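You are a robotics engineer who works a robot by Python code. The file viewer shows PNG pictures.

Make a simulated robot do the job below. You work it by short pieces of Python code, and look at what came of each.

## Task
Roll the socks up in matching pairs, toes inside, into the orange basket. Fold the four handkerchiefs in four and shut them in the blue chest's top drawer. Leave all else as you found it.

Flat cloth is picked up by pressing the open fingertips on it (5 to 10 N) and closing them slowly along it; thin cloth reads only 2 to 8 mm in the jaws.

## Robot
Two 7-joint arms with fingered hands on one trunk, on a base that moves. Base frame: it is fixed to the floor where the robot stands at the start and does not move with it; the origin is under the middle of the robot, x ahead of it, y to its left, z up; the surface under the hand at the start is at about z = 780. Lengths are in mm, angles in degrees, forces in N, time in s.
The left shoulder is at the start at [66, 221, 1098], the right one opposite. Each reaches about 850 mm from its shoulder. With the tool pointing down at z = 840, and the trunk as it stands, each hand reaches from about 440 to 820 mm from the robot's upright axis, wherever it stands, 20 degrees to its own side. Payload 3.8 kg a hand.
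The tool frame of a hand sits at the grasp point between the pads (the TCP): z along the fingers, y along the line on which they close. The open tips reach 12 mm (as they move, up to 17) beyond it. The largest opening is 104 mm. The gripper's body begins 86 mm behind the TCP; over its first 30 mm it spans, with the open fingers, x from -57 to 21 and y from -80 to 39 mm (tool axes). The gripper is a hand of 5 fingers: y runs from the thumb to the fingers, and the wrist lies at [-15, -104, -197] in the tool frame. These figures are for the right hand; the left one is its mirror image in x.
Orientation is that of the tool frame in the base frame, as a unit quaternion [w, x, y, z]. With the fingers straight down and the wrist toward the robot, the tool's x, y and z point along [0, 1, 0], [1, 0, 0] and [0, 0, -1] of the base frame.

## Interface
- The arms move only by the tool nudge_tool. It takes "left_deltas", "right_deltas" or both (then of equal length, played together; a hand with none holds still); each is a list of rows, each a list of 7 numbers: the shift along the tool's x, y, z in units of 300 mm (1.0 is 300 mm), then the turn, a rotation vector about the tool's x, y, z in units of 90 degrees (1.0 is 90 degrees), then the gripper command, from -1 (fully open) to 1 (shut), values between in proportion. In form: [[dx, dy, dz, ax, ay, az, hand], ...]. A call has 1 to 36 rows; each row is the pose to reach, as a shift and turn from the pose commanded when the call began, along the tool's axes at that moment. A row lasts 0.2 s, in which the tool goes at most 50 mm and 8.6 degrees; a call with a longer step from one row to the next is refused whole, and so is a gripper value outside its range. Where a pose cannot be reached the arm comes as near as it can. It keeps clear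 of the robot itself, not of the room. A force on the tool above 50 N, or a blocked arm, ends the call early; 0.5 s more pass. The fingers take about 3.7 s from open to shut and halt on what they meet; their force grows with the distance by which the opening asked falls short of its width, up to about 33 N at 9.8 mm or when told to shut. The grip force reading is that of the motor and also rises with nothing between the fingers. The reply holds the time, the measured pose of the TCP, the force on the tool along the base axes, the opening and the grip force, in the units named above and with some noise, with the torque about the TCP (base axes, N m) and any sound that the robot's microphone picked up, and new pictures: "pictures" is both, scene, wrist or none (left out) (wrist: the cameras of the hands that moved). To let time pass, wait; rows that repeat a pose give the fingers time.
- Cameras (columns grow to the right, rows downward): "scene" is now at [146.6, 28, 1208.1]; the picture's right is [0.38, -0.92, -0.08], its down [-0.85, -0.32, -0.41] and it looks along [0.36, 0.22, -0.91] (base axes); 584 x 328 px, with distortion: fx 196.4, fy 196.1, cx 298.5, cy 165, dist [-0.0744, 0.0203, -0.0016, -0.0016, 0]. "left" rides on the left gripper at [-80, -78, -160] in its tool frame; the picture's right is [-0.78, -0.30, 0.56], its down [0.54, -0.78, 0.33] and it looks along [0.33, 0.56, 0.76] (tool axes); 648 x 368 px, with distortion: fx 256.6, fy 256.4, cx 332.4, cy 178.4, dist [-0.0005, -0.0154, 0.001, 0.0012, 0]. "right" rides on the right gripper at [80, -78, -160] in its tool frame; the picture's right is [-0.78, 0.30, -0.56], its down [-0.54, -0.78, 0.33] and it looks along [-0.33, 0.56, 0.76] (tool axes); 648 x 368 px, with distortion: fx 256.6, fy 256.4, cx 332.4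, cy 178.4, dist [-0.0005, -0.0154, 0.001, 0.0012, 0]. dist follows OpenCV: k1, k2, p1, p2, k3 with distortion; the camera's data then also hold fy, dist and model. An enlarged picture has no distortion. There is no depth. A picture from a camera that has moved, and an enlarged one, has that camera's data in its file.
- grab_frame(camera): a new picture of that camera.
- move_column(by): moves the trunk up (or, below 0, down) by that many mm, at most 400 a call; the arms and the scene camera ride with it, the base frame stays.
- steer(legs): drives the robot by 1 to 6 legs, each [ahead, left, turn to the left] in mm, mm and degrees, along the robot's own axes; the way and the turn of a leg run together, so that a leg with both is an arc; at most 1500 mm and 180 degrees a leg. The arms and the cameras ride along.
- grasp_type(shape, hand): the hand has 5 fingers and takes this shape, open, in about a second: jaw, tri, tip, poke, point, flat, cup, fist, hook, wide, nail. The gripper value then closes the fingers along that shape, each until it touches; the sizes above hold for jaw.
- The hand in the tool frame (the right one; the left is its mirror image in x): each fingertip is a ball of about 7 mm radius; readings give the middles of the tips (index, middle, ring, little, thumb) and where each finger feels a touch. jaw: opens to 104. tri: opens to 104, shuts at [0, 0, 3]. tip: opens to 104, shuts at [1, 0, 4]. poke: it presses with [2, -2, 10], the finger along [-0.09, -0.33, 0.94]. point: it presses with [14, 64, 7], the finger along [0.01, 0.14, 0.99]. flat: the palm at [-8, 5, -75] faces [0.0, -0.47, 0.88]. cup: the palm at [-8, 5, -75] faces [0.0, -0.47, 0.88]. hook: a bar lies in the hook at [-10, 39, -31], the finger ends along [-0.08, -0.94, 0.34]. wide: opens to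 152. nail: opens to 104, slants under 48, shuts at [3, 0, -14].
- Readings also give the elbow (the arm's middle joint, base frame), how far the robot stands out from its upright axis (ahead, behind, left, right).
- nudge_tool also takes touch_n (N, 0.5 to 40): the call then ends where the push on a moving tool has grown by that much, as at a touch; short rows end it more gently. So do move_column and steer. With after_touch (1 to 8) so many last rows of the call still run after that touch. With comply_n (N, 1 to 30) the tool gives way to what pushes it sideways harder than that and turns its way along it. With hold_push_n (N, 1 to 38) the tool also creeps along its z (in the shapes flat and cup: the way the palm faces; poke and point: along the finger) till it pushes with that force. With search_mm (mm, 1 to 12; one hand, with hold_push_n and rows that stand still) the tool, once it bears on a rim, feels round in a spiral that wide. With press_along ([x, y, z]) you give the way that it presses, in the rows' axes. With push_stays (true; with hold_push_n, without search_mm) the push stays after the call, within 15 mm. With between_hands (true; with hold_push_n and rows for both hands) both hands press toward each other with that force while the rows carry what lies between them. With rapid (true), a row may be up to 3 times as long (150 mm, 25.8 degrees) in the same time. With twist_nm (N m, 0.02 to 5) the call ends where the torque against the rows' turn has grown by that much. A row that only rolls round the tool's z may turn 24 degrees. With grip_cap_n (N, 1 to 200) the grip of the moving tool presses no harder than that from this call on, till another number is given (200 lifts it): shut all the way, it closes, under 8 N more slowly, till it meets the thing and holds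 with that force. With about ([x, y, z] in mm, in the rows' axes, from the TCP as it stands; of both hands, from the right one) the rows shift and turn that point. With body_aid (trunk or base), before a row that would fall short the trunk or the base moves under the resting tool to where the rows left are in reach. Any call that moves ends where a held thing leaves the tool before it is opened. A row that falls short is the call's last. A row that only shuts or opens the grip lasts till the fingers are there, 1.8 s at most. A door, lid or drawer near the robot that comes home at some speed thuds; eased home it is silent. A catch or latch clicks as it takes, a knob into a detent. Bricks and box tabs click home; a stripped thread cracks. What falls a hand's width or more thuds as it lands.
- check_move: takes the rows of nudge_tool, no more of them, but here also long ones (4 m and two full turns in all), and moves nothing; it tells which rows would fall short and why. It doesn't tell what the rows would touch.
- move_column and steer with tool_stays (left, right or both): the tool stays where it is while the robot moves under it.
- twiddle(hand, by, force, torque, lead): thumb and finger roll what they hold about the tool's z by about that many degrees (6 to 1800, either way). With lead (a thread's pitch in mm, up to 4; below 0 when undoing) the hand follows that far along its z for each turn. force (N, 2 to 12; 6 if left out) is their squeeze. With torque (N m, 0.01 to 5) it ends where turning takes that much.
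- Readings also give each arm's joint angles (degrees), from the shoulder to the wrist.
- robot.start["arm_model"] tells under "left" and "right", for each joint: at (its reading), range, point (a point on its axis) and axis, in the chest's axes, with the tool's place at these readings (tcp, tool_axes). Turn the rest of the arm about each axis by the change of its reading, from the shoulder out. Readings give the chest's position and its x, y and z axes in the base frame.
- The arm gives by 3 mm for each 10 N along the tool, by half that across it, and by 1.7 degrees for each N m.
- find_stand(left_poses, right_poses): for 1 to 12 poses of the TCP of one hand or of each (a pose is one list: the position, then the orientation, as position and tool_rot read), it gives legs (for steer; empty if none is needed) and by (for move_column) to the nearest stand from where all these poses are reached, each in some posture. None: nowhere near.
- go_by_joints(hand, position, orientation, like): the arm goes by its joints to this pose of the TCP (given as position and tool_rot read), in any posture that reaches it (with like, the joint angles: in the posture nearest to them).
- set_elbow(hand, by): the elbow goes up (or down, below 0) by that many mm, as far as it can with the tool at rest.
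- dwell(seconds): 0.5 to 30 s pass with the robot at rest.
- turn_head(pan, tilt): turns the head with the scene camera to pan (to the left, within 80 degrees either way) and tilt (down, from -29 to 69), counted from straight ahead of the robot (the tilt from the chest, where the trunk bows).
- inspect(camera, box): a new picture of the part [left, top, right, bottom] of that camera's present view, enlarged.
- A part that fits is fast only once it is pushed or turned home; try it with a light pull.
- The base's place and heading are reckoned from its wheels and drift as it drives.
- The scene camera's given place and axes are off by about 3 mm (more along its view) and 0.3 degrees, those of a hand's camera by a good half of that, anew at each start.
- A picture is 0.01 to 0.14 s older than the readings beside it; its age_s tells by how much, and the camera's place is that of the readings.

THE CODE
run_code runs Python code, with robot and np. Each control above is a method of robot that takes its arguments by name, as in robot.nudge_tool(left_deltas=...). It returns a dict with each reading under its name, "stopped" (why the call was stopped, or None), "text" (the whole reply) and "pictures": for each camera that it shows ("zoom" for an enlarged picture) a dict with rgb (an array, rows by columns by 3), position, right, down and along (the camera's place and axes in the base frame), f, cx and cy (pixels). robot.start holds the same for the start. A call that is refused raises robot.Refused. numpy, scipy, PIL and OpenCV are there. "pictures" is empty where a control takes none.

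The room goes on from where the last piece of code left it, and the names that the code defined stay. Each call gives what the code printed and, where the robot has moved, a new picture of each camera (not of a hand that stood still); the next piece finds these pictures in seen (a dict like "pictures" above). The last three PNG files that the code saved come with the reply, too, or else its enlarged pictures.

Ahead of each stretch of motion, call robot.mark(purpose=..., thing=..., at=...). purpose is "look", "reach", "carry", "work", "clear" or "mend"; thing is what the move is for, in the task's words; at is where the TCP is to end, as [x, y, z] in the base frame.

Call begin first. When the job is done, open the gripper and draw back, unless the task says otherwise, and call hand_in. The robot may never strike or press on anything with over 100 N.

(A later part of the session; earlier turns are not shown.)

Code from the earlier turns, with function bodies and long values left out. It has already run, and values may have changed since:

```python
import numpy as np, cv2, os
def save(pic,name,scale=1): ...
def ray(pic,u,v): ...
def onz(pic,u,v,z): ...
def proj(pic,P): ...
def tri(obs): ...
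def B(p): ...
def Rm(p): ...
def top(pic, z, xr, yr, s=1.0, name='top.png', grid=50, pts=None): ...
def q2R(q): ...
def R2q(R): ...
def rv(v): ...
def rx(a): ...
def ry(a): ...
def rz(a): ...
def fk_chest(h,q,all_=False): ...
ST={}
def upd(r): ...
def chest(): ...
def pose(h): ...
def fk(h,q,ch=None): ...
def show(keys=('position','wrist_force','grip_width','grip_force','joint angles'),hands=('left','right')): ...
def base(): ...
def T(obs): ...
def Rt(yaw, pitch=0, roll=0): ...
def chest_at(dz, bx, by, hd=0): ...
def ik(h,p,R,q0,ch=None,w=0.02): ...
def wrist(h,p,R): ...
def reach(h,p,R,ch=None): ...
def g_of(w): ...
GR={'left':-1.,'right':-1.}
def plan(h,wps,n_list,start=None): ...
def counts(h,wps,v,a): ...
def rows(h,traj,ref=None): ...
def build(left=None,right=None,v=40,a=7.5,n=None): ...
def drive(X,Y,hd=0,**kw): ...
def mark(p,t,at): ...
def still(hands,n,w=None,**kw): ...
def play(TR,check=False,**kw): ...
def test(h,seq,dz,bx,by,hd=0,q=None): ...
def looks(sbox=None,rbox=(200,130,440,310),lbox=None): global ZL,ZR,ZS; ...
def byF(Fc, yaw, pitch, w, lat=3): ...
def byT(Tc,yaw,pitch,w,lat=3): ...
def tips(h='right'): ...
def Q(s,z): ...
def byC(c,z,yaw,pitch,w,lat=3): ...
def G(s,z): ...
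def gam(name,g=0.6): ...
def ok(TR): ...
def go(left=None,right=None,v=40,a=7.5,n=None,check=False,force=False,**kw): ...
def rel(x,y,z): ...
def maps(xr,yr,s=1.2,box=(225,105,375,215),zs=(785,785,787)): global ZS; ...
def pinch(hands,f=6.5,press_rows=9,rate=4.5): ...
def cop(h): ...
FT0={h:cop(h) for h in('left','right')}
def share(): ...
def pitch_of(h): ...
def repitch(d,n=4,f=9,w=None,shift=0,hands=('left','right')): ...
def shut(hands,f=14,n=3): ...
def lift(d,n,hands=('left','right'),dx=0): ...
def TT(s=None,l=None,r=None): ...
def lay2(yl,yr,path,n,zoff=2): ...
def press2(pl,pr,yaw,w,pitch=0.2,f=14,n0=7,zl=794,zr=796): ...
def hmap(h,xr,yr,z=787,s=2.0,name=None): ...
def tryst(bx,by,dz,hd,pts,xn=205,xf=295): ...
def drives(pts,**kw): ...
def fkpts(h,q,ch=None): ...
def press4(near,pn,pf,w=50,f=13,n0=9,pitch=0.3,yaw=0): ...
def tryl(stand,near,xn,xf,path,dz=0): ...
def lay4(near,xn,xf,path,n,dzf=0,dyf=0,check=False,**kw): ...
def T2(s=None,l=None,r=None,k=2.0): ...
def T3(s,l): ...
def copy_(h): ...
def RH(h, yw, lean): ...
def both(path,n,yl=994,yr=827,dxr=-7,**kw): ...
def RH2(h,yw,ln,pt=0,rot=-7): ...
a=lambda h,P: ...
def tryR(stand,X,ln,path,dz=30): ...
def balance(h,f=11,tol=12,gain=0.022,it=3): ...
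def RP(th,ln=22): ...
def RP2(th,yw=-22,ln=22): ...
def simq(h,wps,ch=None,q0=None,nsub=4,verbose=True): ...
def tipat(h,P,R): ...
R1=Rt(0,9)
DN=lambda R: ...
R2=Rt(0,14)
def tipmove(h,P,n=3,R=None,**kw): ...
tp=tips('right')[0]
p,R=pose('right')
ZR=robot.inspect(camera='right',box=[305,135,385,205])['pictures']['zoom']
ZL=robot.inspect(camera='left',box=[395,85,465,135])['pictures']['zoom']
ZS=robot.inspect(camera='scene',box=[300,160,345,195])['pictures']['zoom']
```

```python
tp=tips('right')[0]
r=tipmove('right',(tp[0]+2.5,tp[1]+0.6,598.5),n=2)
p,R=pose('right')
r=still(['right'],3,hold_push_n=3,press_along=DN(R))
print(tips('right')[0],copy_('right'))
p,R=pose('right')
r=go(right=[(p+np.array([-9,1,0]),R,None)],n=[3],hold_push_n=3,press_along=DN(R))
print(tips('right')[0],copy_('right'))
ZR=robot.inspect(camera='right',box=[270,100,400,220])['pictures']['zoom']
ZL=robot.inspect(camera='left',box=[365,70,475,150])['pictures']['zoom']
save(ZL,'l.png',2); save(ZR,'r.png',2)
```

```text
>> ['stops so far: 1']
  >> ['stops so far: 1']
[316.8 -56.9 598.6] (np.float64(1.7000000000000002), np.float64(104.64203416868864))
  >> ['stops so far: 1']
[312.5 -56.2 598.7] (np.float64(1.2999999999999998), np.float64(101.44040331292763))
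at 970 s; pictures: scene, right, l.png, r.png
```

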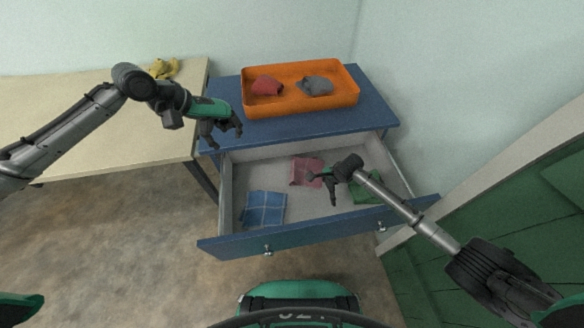

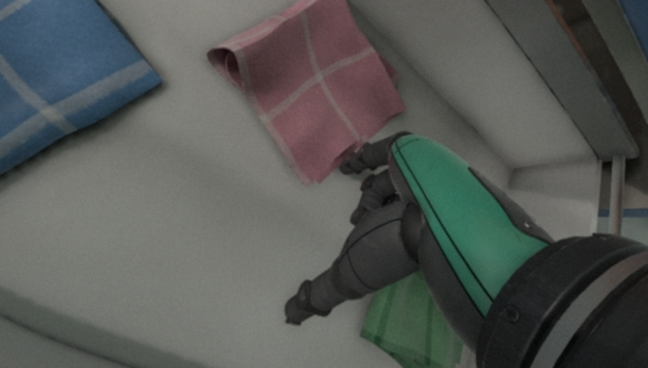

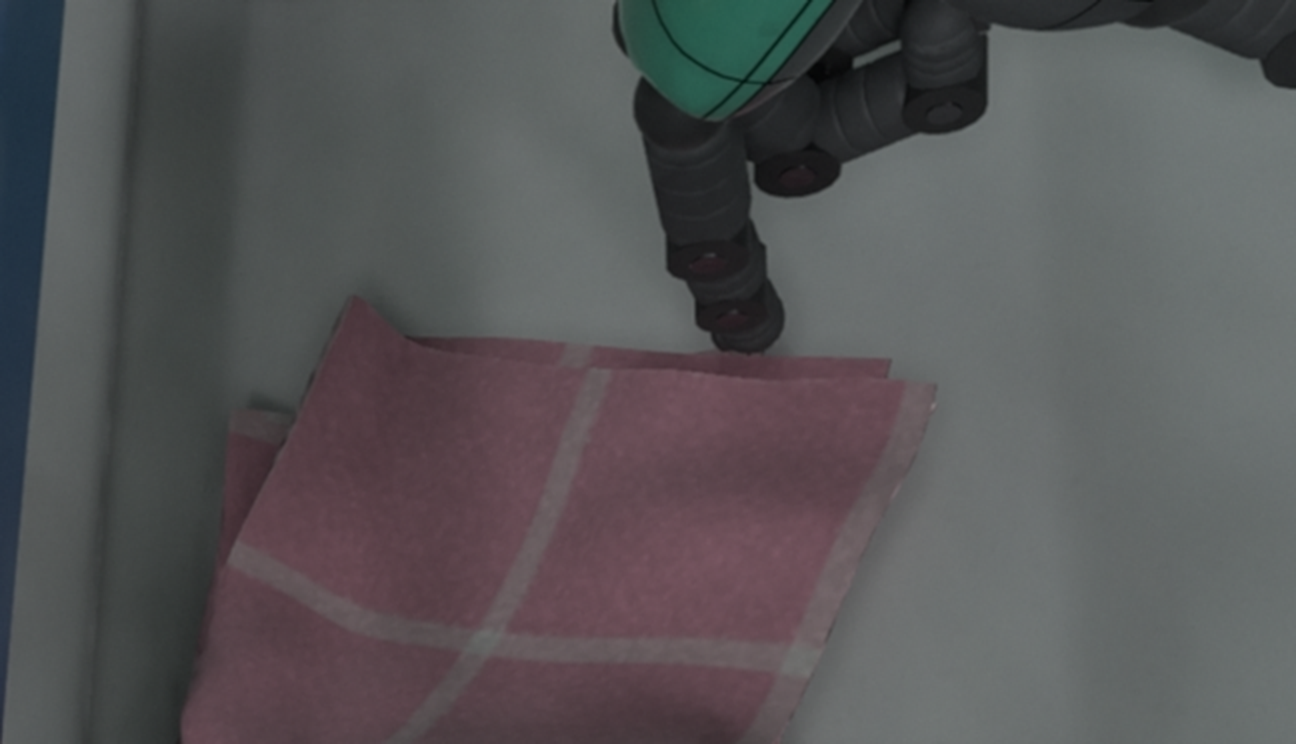

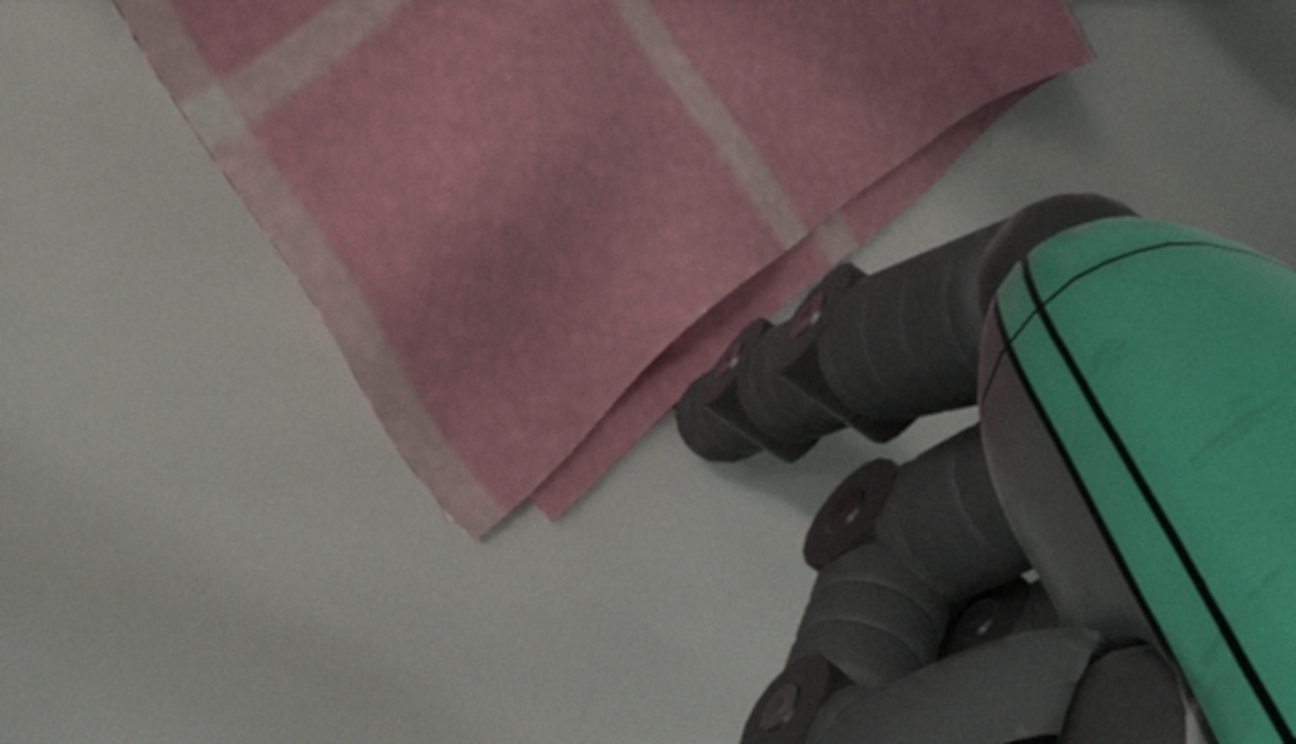

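```python
p,R=pose('right')
r=go(right=[(p+np.array([-17,4,0]),R,None)],n=[5],hold_push_n=3,press_along=DN(R))
print(tips('right')[0],copy_('right'))
ZR=robot.inspect(camera='right',box=[200,10,420,220])['pictures']['zoom']
ZL=robot.inspect(camera='left',box=[360,65,490,175])['pictures']['zoom']
ZS=robot.inspect(camera='scene',box=[275,145,345,200])['pictures']['zoom']
save(ZL,'l.png',2); save(ZR,'r.png',2); save(ZS,'s.png',2)
```

```text
>> ['stops so far: 1']
[282.2 -52.3 599.4] (np.float64(2.8), np.float64(51.51515800615249))
at 974 s; pictures: scene, right, l.png, r.png, s.png
```

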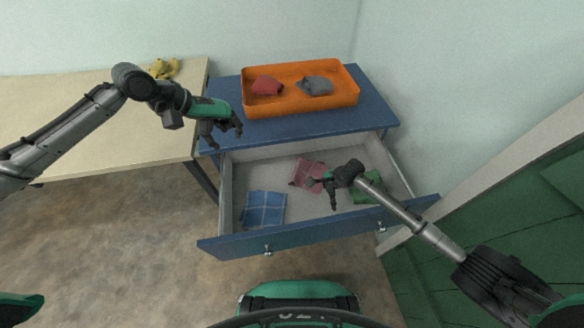

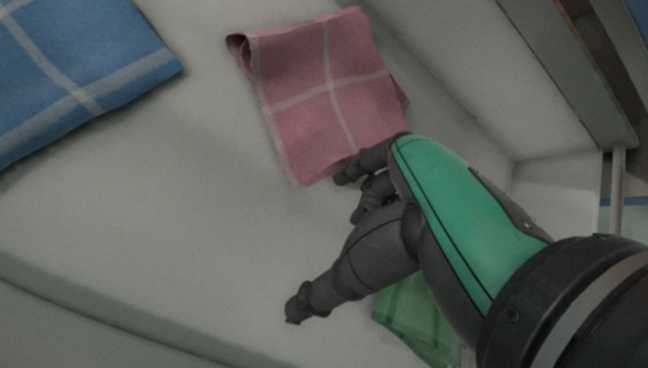

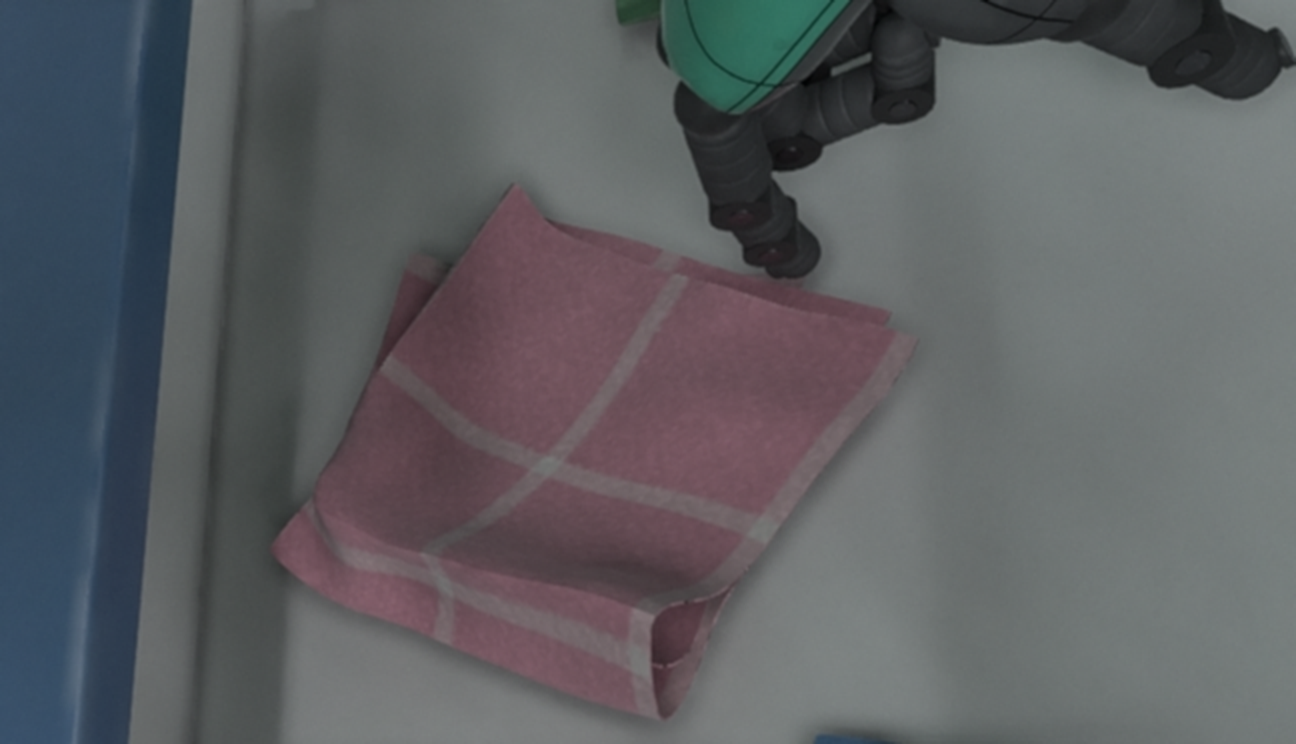

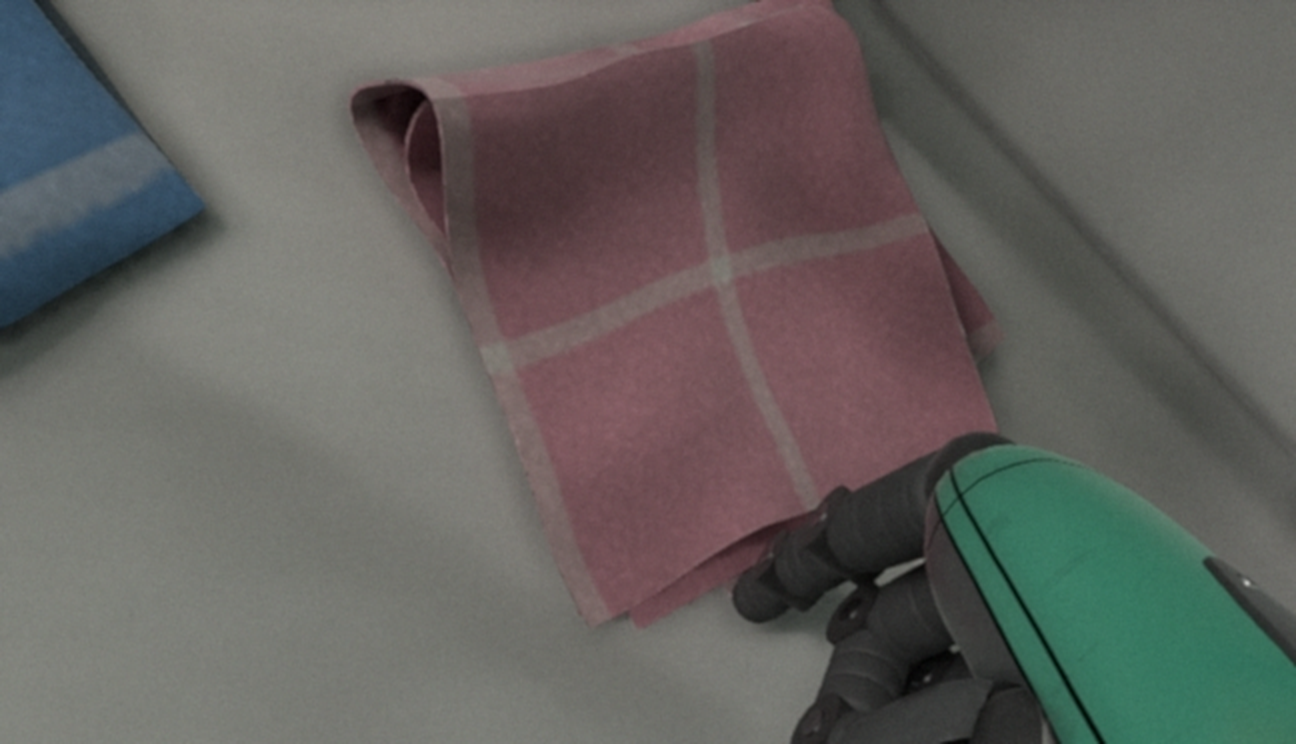

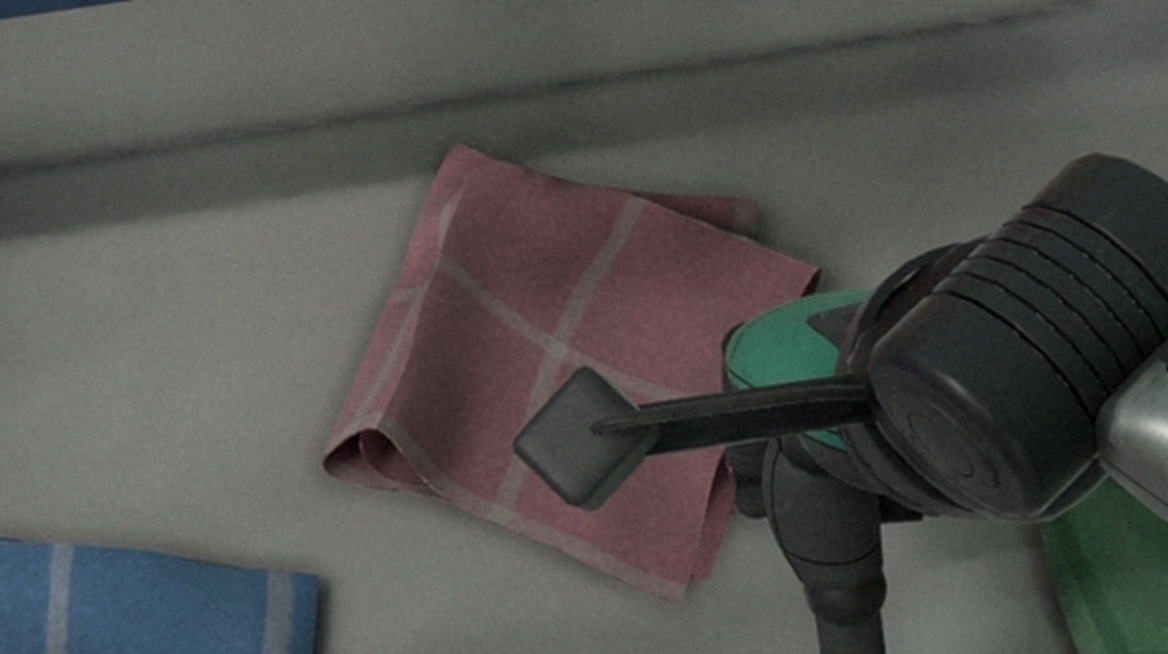

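```python
for nm,s_,l_,r_ in [('A',(681,600),(917,340),(592,625)),('B',(708,578),(891,313),(638,628)),('loop',(378,424),(650,610),(440,95)),('x',(556,348),(547,465),(719,268))]:
    print(nm,T2(s_,l_,r_))
print('right frame',[Rm(onz(ZR,u/2,v/2,594)).round(1) for u,v in [(592,625),(638,628),(492,358)]])
print('left frame',[Rm(onz(ZL,u/2,v/2,591)).round(1) for u,v in [(917,340),(891,313),(765,533),(790,272)]])
print(tips('right')[0], pose('right')[0])
PT=np.array([-14,64,0.])
RL=Rt(-85,-8)
def ptat(P,R): return np.array(P,float)-R@PT
wl=[(ptat((285,60,740),RL),RL,104),(ptat((268,-14,630),RL),RL,104),(ptat((268,-22,598),RL),RL,104),(ptat((278,-44,598),RL),RL,104)]
qs=simq('left',wl)
def blobs(h,p,R,shape='tip'):
    m=1 if h=='right' else -1
    L=[((80,-78,-160),30),((55,-76,-158),14),((30,-74,-155),14),((-15,-104,-197),55),((-15,-65,-155),42),((-15,-30,-125),40),((0,15,-95),24),((-35,15,-95),24),((5,-45,-90),24),((5,50,-50),12),((3,58,-20),11)]
    return [(p+R@np.array([m*x,y,z]),r_) for (x,y,z),r_ in L]
def gap(pl,Rl,pr,Rr):
    A=blobs('left',pl,Rl);Bb=blobs('right',pr,Rr)
    d=[(np.linalg.norm(a_-b_)-ra-rb,i,j) for i,(a_,ra) in enumerate(A) for j,(b_,rb) in enumerate(Bb)]
    return [(round(x,0),i,j) for x,i,j in sorted(d)[:4]]
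for w_ in wl: print(gap(w_[0],w_[1],*pose('right')))
```

```text
A ([258.0, -25.0, 588.0], [2.3, 1.7, 3.2])
B ([264.0, -36.0, 587.0], [2.1, 1.7, 3.2])
loop ([317.0, 61.0, 632.0], [3.5, 2.5, 2.4])
x ([354.0, -6.0, 597.0], [3.5, 2.1, 3.3])
right frame [array([256.8, -20.7, 594. ]), array([262.2, -30.8, 594. ]), array([297.4,  30. , 594. ])]
left frame [array([258.2, -25.3, 591. ]), array([263.8, -35.5, 591. ]), array([298.9,  23.8, 591. ]), array([288.3, -56.6, 591. ])]
[282.2 -52.3 599.4] [237.5 -51.6 615.4]
left [293. 124. 731.] err 0.0 0.0 q [ 40.  40. -48.  94.  80. -54. -46.] elbow [ 67. 490. 938.] wrist [297. 256. 912.]
left [276.  50. 621.] err 0.0 0.0 q [ 39.  24. -55.  73.  74. -44. -54.] elbow [ 64. 411. 898.] wrist [280. 182. 802.]
left [276.  42. 589.] err 0.0 0.0 q [ 39.  19. -55.  65.  77. -41. -61.] elbow [ 62. 389. 891.] wrist [280. 174. 770.]
left [286.  20. 589.] err 0.0 0.0 q [ 41.  14. -55.  59.  77. -41. -62.] elbow [ 70. 363. 895.] wrist [290. 152. 770.]
[(np.float64(62.0), 9, 0), (np.float64(65.0), 10, 0), (np.float64(82.0), 6, 0), (np.float64(91.0), 10, 1)]
[(np.float64(24.0), 10, 9), (np.float64(28.0), 9, 6), (np.float64(35.0), 10, 10), (np.float64(37.0), 10, 6)]
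[(np.float64(20.0), 10, 10), (np.float64(28.0), 9, 9), (np.float64(30.0), 10, 9), (np.float64(36.0), 9, 10)]
[(np.float64(-4.0), 10, 10), (np.float64(4.0), 9, 9), (np.float64(15.0), 10, 9), (np.float64(16.0), 9, 10)]
at 974 s; pictures: none, as the robot has not moved
```

```python
mark('mend','pink handkerchief: even up its corners',ptat((277,-19,598),RL))
r=robot.grasp_type(shape='point',hand='left'); upd(r); GR['left']=-1
print(ST['left_fingertips'])
PT=np.array(ST['left_fingertips'][0],float)
r=go(left=[(ptat((285,70,745),RL),RL,None),(ptat((277,-8,640),RL),RL,None),(ptat((277,-19,610),RL),RL,None)],n=[6,4,3])
show(); print(tips('left')[0],tips('right')[0],copy_('right'))
ZR=robot.inspect(camera='right',box=[230,90,400,240])['pictures']['zoom']
ZL=robot.grab_frame(camera='left')['pictures']['left']
ZS=robot.inspect(camera='scene',box=[255,135,365,220])['pictures']['zoom']
save(ZL,'l.png',2); save(ZR,'r.png',2); save(ZS,'s.png',2)
```

```text
[[-14.0, 65.1, -1.1], [10.3, -8.1, -51.5], [25.6, -10.3, -59.2], [37.6, -9.9, -62.4], [-18.0, 32.6, -27.0]]
  >> ['stops so far: 1']
t 978.8 stopped None base [-201.1  143.4  -11.9] chest [-188.3  141.6 1136.3] tilt 9.2 travel [-210.0, 247.0]
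left [285.8  45.9 600.1] z [0.01, -0.14, -0.99] y [0.09, -0.99, 0.14] F [ 0.1 -0.1  0.1] w 96.0 gf 0.0 q [39.0, 19.4, -53.0, 65.8, 76.0, -43.1, -59.8]
right [237.5 -51.6 615.3] z [-0.25, -0.0, -0.97] y [0.97, -0.01, -0.25] F [ 0.6 -0.2  3.9] w 90.8 gf 0.1 q [28.9, 25.3, -46.5, 89.4, 19.5, -66.7, 32.0]
[278.4 -17.5 608.6] [283.7 -50.6 598.2] (np.float64(2.9), np.float64(59.256513196855636))
at 979 s; pictures: scene, left, l.png, r.png, s.png
```

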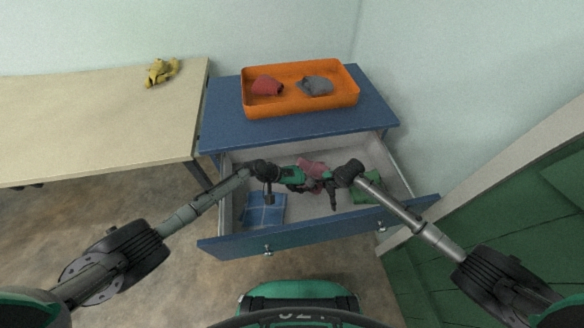

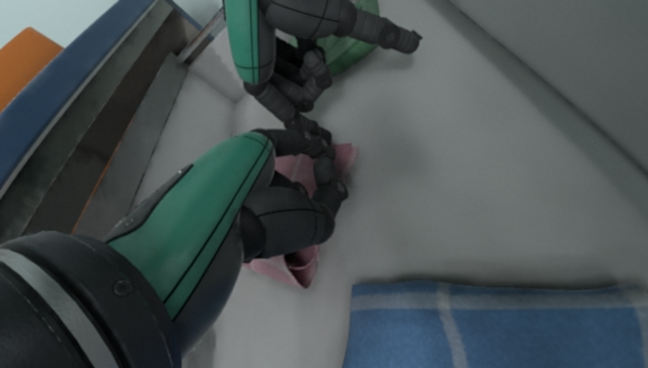

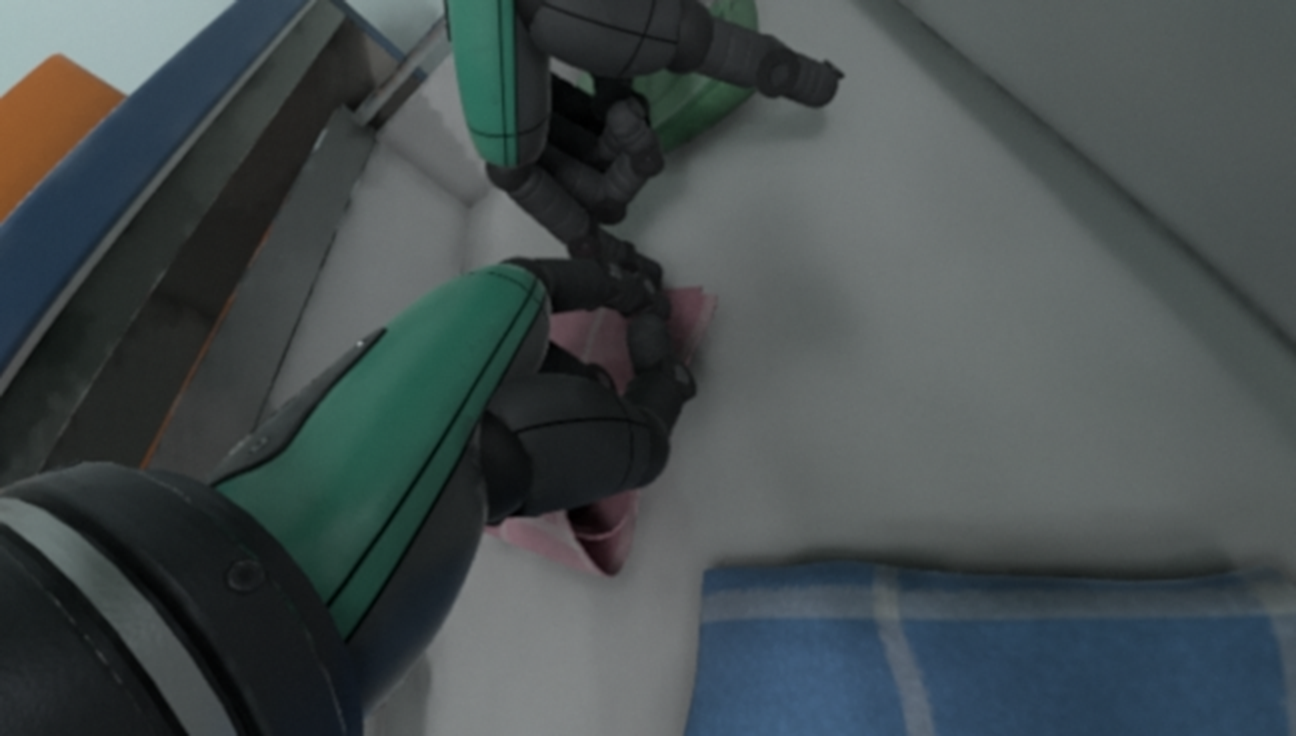

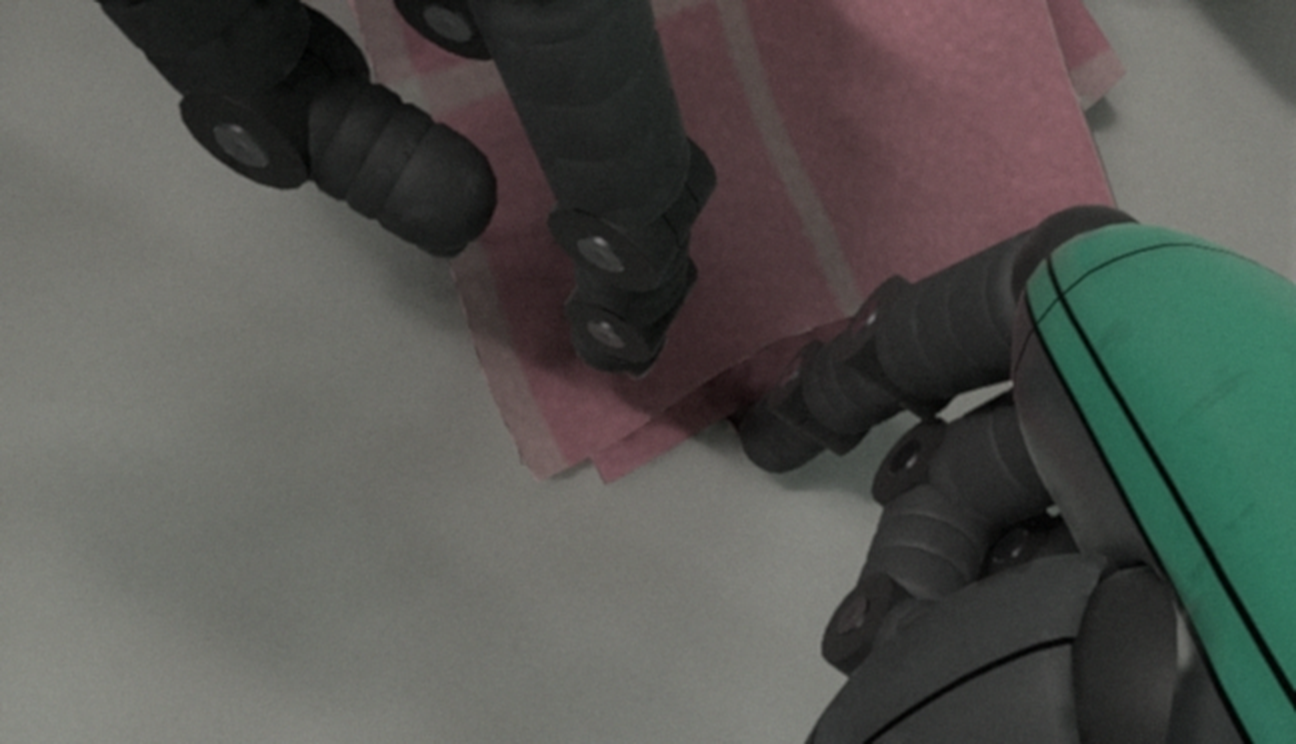

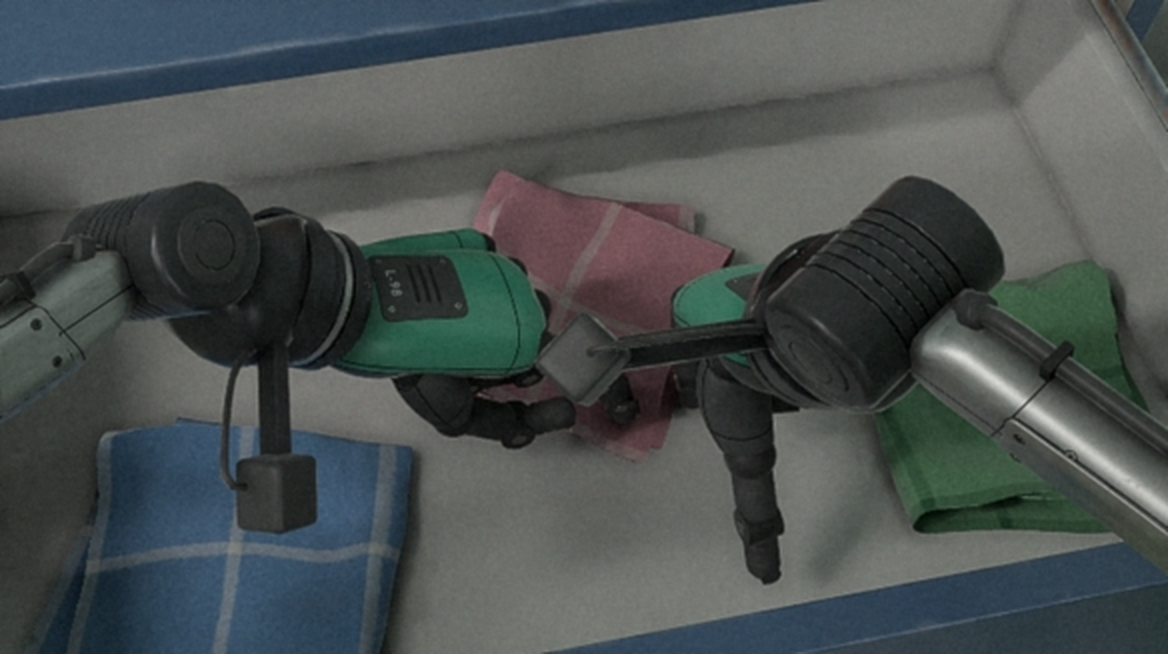

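```python
print('ball',T([(ZS,622/2,403/2),(ZR,617/2,335/2)]))
print('A',T([(ZS,640/2,462/2),(ZR,541/2,478/2)]),'B',T([(ZS,661/2,449/2),(ZR,606/2,484/2)]),'rtip',T([(ZS,688/2,395/2),(ZR,778/2,437/2)]))
ZR=robot.inspect(camera='right',box=[280,150,360,220])['pictures']['zoom']; save(ZR,'r.png',2)
```

```text
ball (array([284. , -20.7, 599. ]), [1.9, 1.9])
A (array([261.7, -26.3, 576.6]), [1.2, 1.2]) B (array([270.1, -40.2, 568.4]), [1.6, 1.6]) rtip (array([292.1, -60.8, 581.1]), [0.1, 0.1])
at 981 s; pictures: r.png
```

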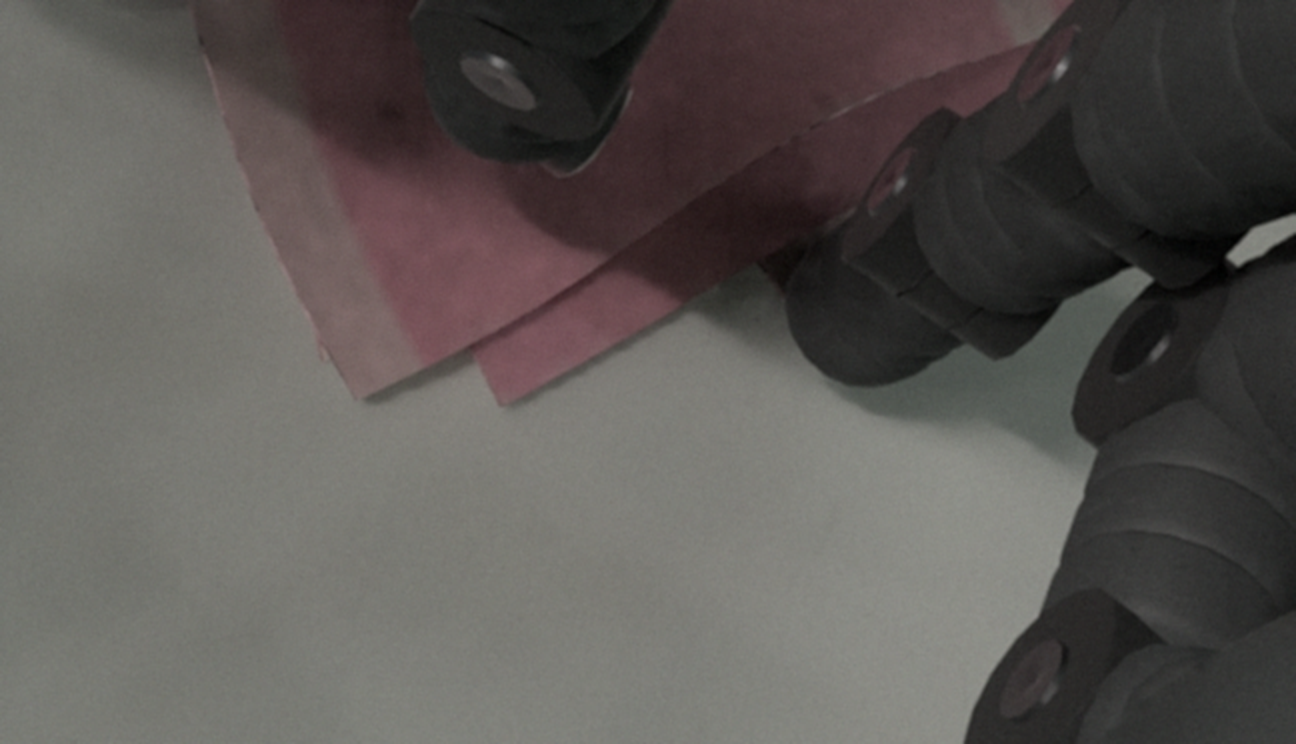

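```python
FT0['left']=cop('left')
tp=tips('left')[0]
r=tipmove('left',(tp[0]-3,tp[1]-1.5,598),n=3)
p,R=pose('left')
r=still(['left'],3,hold_push_n=5,press_along=DN(R))
print(tips('left')[0],copy_('left'),tips('right')[0],copy_('right'))
p,R=pose('left')
r=go(left=[(p+np.array([6.5,-13,0]),R,None)],n=[4],hold_push_n=5,press_along=DN(R))
print(tips('left')[0],copy_('left'),tips('right')[0],copy_('right'))
ZR=robot.inspect(camera='right',box=[230,90,400,240])['pictures']['zoom']
ZS=robot.inspect(camera='scene',box=[275,145,345,200])['pictures']['zoom']
save(ZR,'r.png',2); save(ZS,'s.png',2)
```

```text
>> ['stops so far: 1']
  >> ['stops so far: 1']
[275.6 -19.3 596.3] (np.float64(2.9), np.float64(28.792520151316012)) [286.7 -52.  597.9] (np.float64(2.3), np.float64(89.46269193069898))
  >> ['stops so far: 1']
[281.  -32.4 596.4] (np.float64(4.9), np.float64(42.63142529196515)) [283.5 -51.3 598.5] (np.float64(1.9), np.float64(82.36222142509848))
at 987 s; pictures: scene, left, r.png, s.png
```

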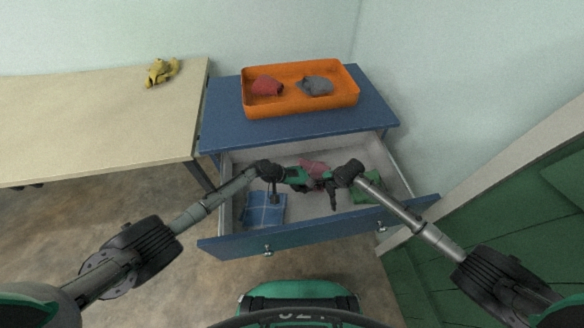

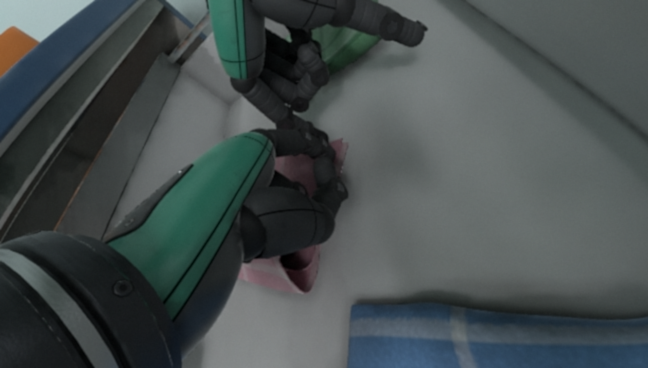

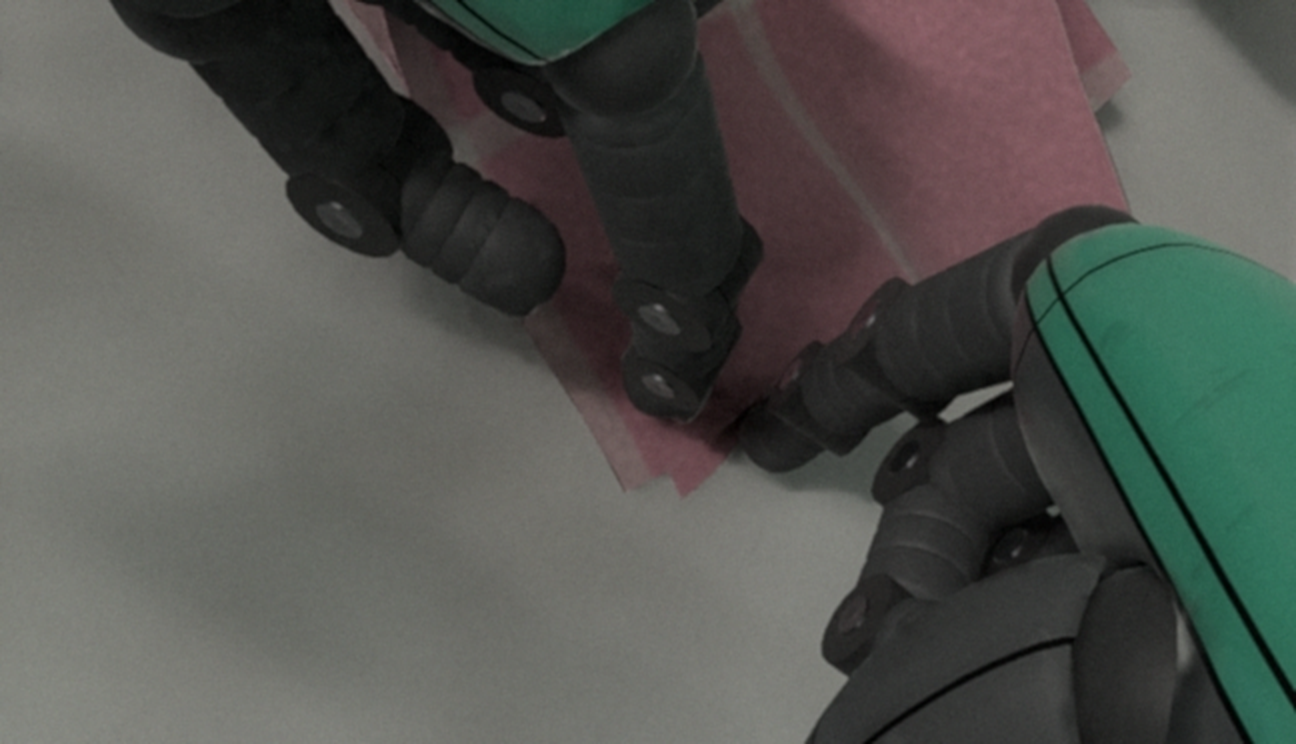

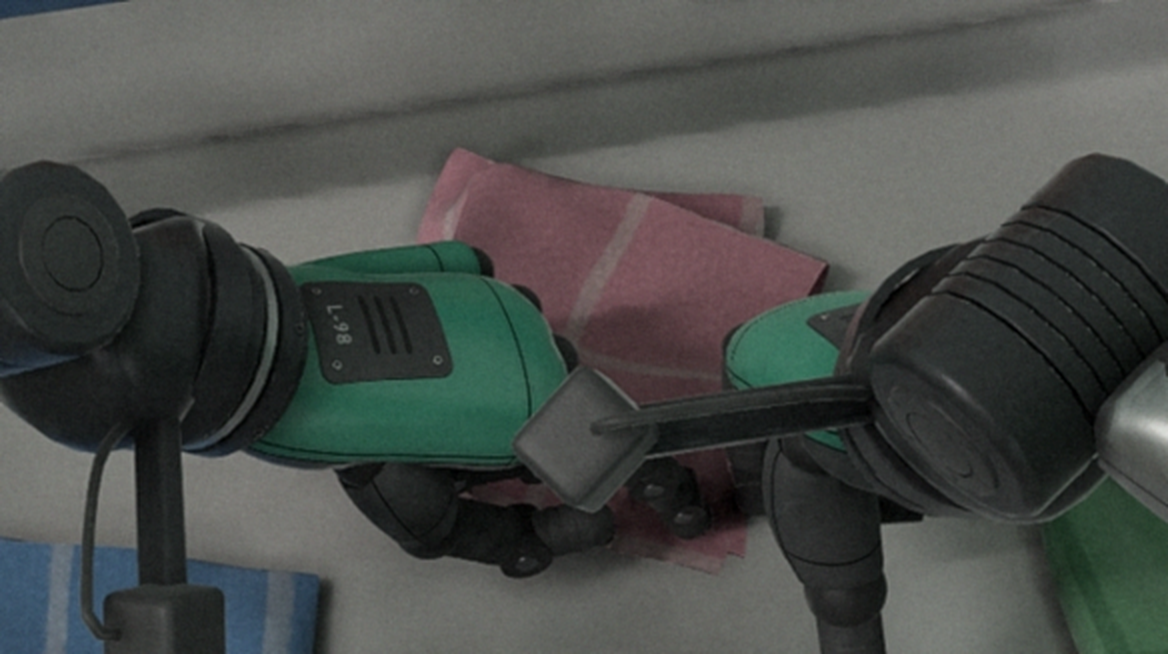

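```python
p,R=pose('right')
r=go(right=[(p+np.array([-4,-6,22]),R2,None),(tipat('right',(335,-85,632),R2),R2,None)],n=[3,3])
print(tips('left')[0],copy_('left'),tips('right')[0],copy_('right'))
print(gap(*pose('left'),*pose('right')))
ZR=robot.inspect(camera='right',box=[170,40,420,240])['pictures']['zoom']
ZS=robot.inspect(camera='scene',box=[275,145,345,200])['pictures']['zoom']
ZL=robot.inspect(camera='left',box=[200,80,420,310])['pictures']['zoom']
save(ZR,'r.png',2); save(ZS,'s.png',2); save(ZL,'l.png',2)
```

```text
>> ['stops so far: 1']
[281.6 -32.5 596.1] (np.float64(4.6000000000000005), np.float64(42.80399686238055)) [335.3 -84.  632.4] (np.float64(-0.09999999999999998), np.float64(54.84711404374001))
[(np.float64(64.0), 10, 10), (np.float64(65.0), 9, 10), (np.float64(71.0), 9, 9), (np.float64(78.0), 7, 9)]
at 991 s; pictures: scene, right, r.png, s.png, l.png
```

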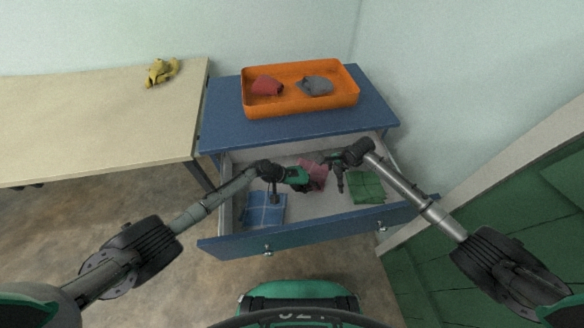

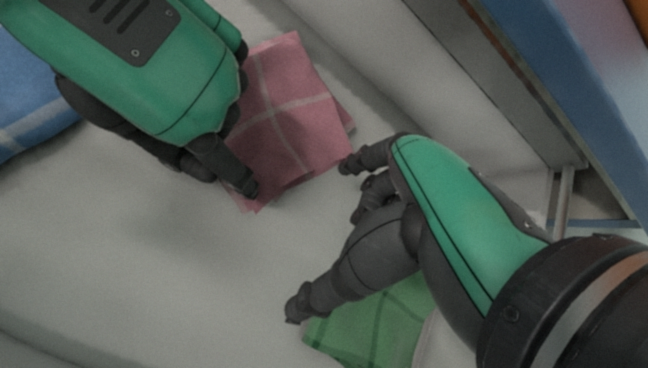

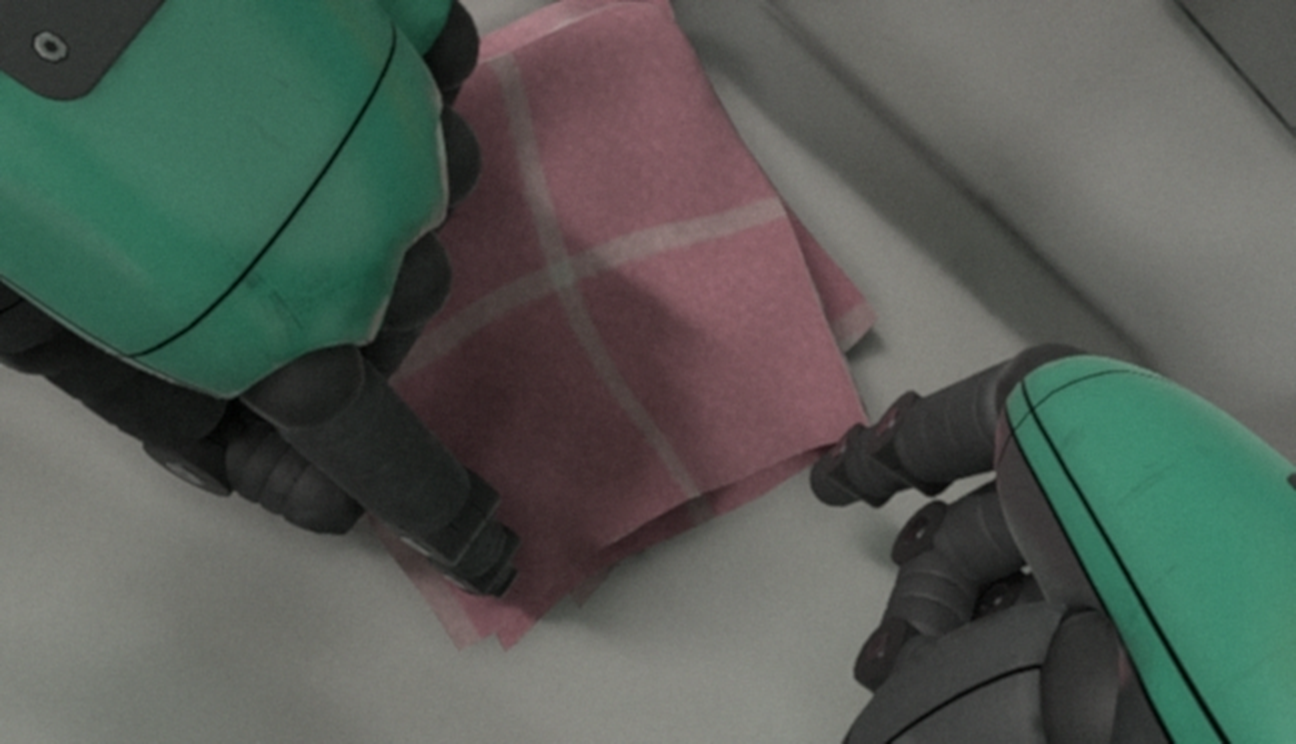

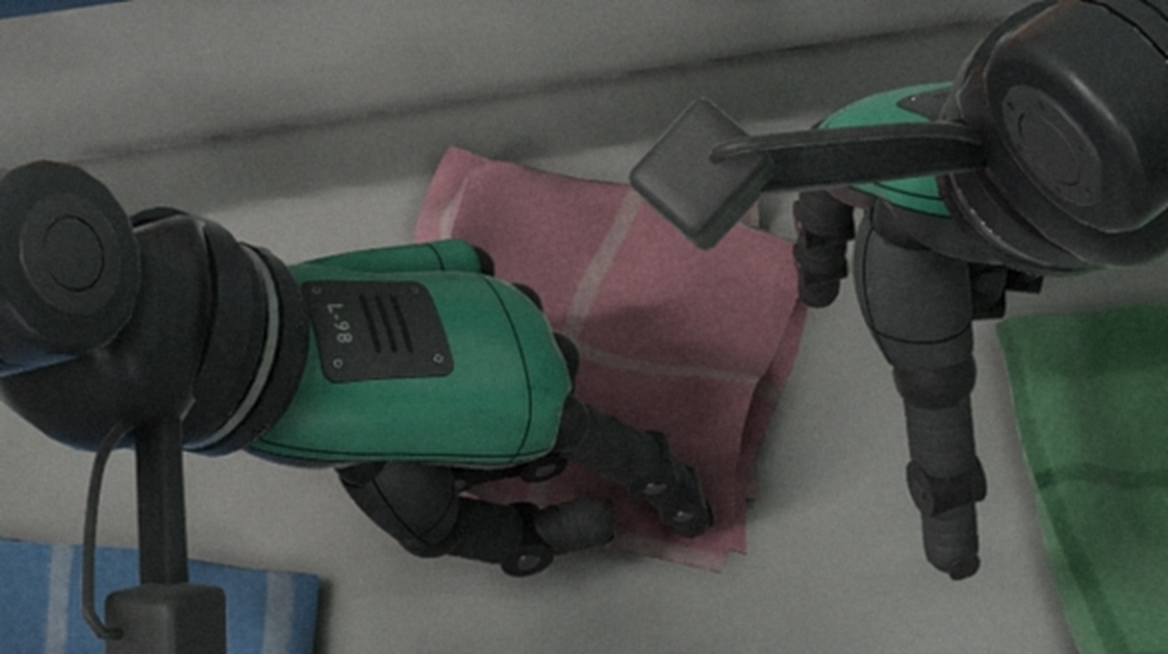

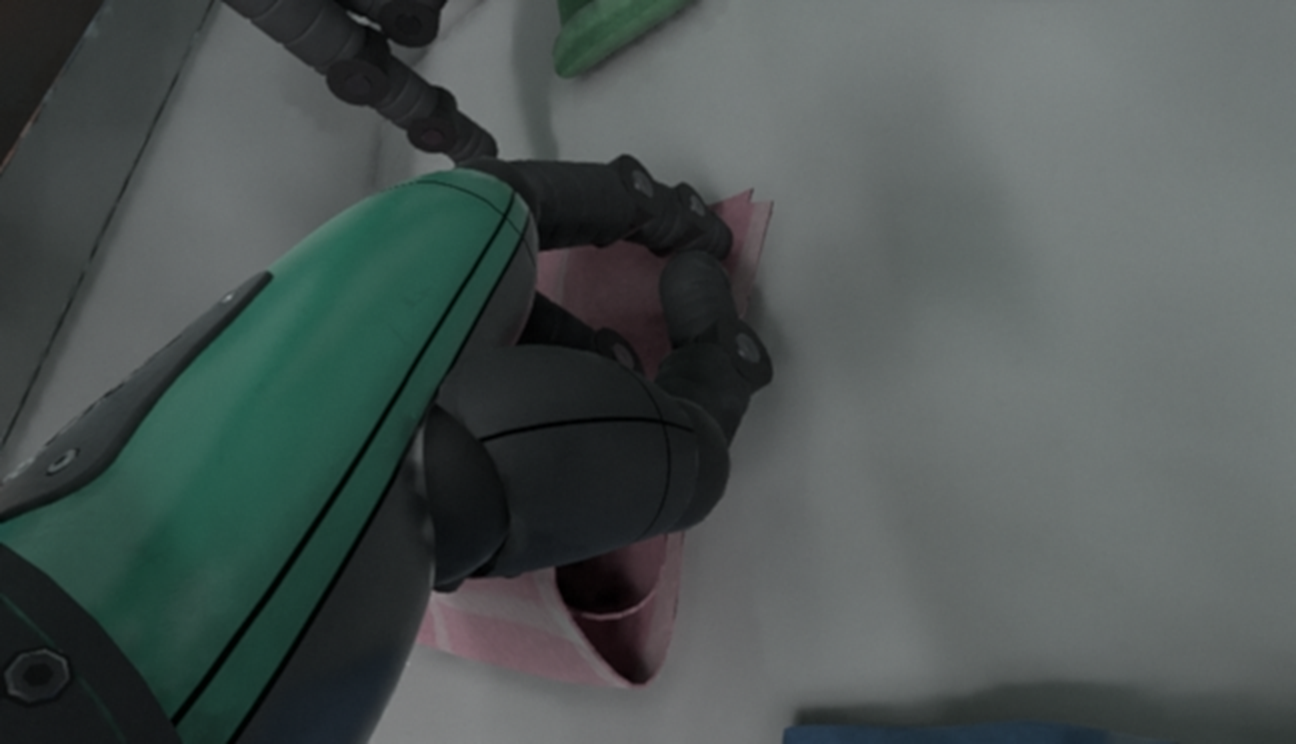

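```python
for nm,(u,v,z) in dict(A=(459,650,594),B=(506,652,593),C=(580,608,592),topfar=(868,420,611),botfar=(877,318,610),edge=(705,520,596),e2=(800,470,600),farleft=(668,5,605)).items():
    print(nm,Rm(onz(ZR,u/2,v/2,z)).round(0))
RL2=ry(-10)@RL
print(RL2.round(2))
pl=ptat((307,-55,596),RL2); pr=tipat('right',(410,-82,599),R1)
print(gap(pl,RL2,pr,R1), gap(*pose('left'),tipat('right',(356,-86,599),R1),R1))
simq('left',[(pl,RL2)]); simq('right',[(tipat('right',(356,-86,599),R1),R1),(pr,R1)]);
```

```text
A [263. -36. 594.]
B [268. -46. 593.]
C [286. -56. 592.]
topfar [368. -95. 611.]
botfar [396. -84. 610.]
edge [322. -72. 596.]
e2 [348. -88. 600.]
farleft [435.   9. 605.]
[[ 1.   0.1  0.2]
 [ 0.1 -1.  -0.1]
 [ 0.2  0.1 -1. ]]
[(np.float64(27.0), 5, 0), (np.float64(40.0), 4, 0), (np.float64(44.0), 7, 8), (np.float64(45.0), 6, 8)] [(np.float64(57.0), 5, 0), (np.float64(60.0), 6, 0), (np.float64(61.0), 9, 8), (np.float64(68.0), 6, 8)]
left [317.  10. 587.] err 0.0 0.0 q [ 41.  12. -54.  56.  72. -34. -67.] elbow [ 70. 352. 894.] wrist [289. 142. 766.]
right [299. -86. 613.] err 0.0 0.0 q [ 34.  23. -44.  77.  22. -57.  25.] elbow [ -79. -203.  889.] wrist [ 227. -101.  824.]
right [353. -82. 613.] err 0.0 0.0 q [ 44.  15. -45.  60.  24. -53.  20.] elbow [ -29. -172.  905.] wrist [281. -97. 824.]
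at 991 s; pictures: none, as the robot has not moved
```

```python
mark('work','pink handkerchief: smooth and square it',pr)
FT0['right']=cop('right')
r=go(right=[(tipat('right',(351,-81,622),R1),R1,None),(tipat('right',(351,-81,600),R1),R1,None)],n=[2,3])
r=still(['right'],3,hold_push_n=4,press_along=DN(R1))
print(tips('left')[0],copy_('left'),tips('right')[0],copy_('right'))
ZR=robot.inspect(camera='right',box=[170,40,420,240])['pictures']['zoom']; save(ZR,'r.png',2)
ZS=robot.inspect(camera='scene',box=[275,145,345,200])['pictures']['zoom']; save(ZS,'s.png',2)
```

```text
>> ['stops so far: 1']
  >> ['stops so far: 1']
[281.4 -31.1 596.7] (np.float64(4.7), np.float64(42.521015151034106)) [351.1 -80.  600.3] (np.float64(0.29999999999999993), np.float64(28.413081902774987))
at 993 s; pictures: scene, right, left, r.png, s.png
```

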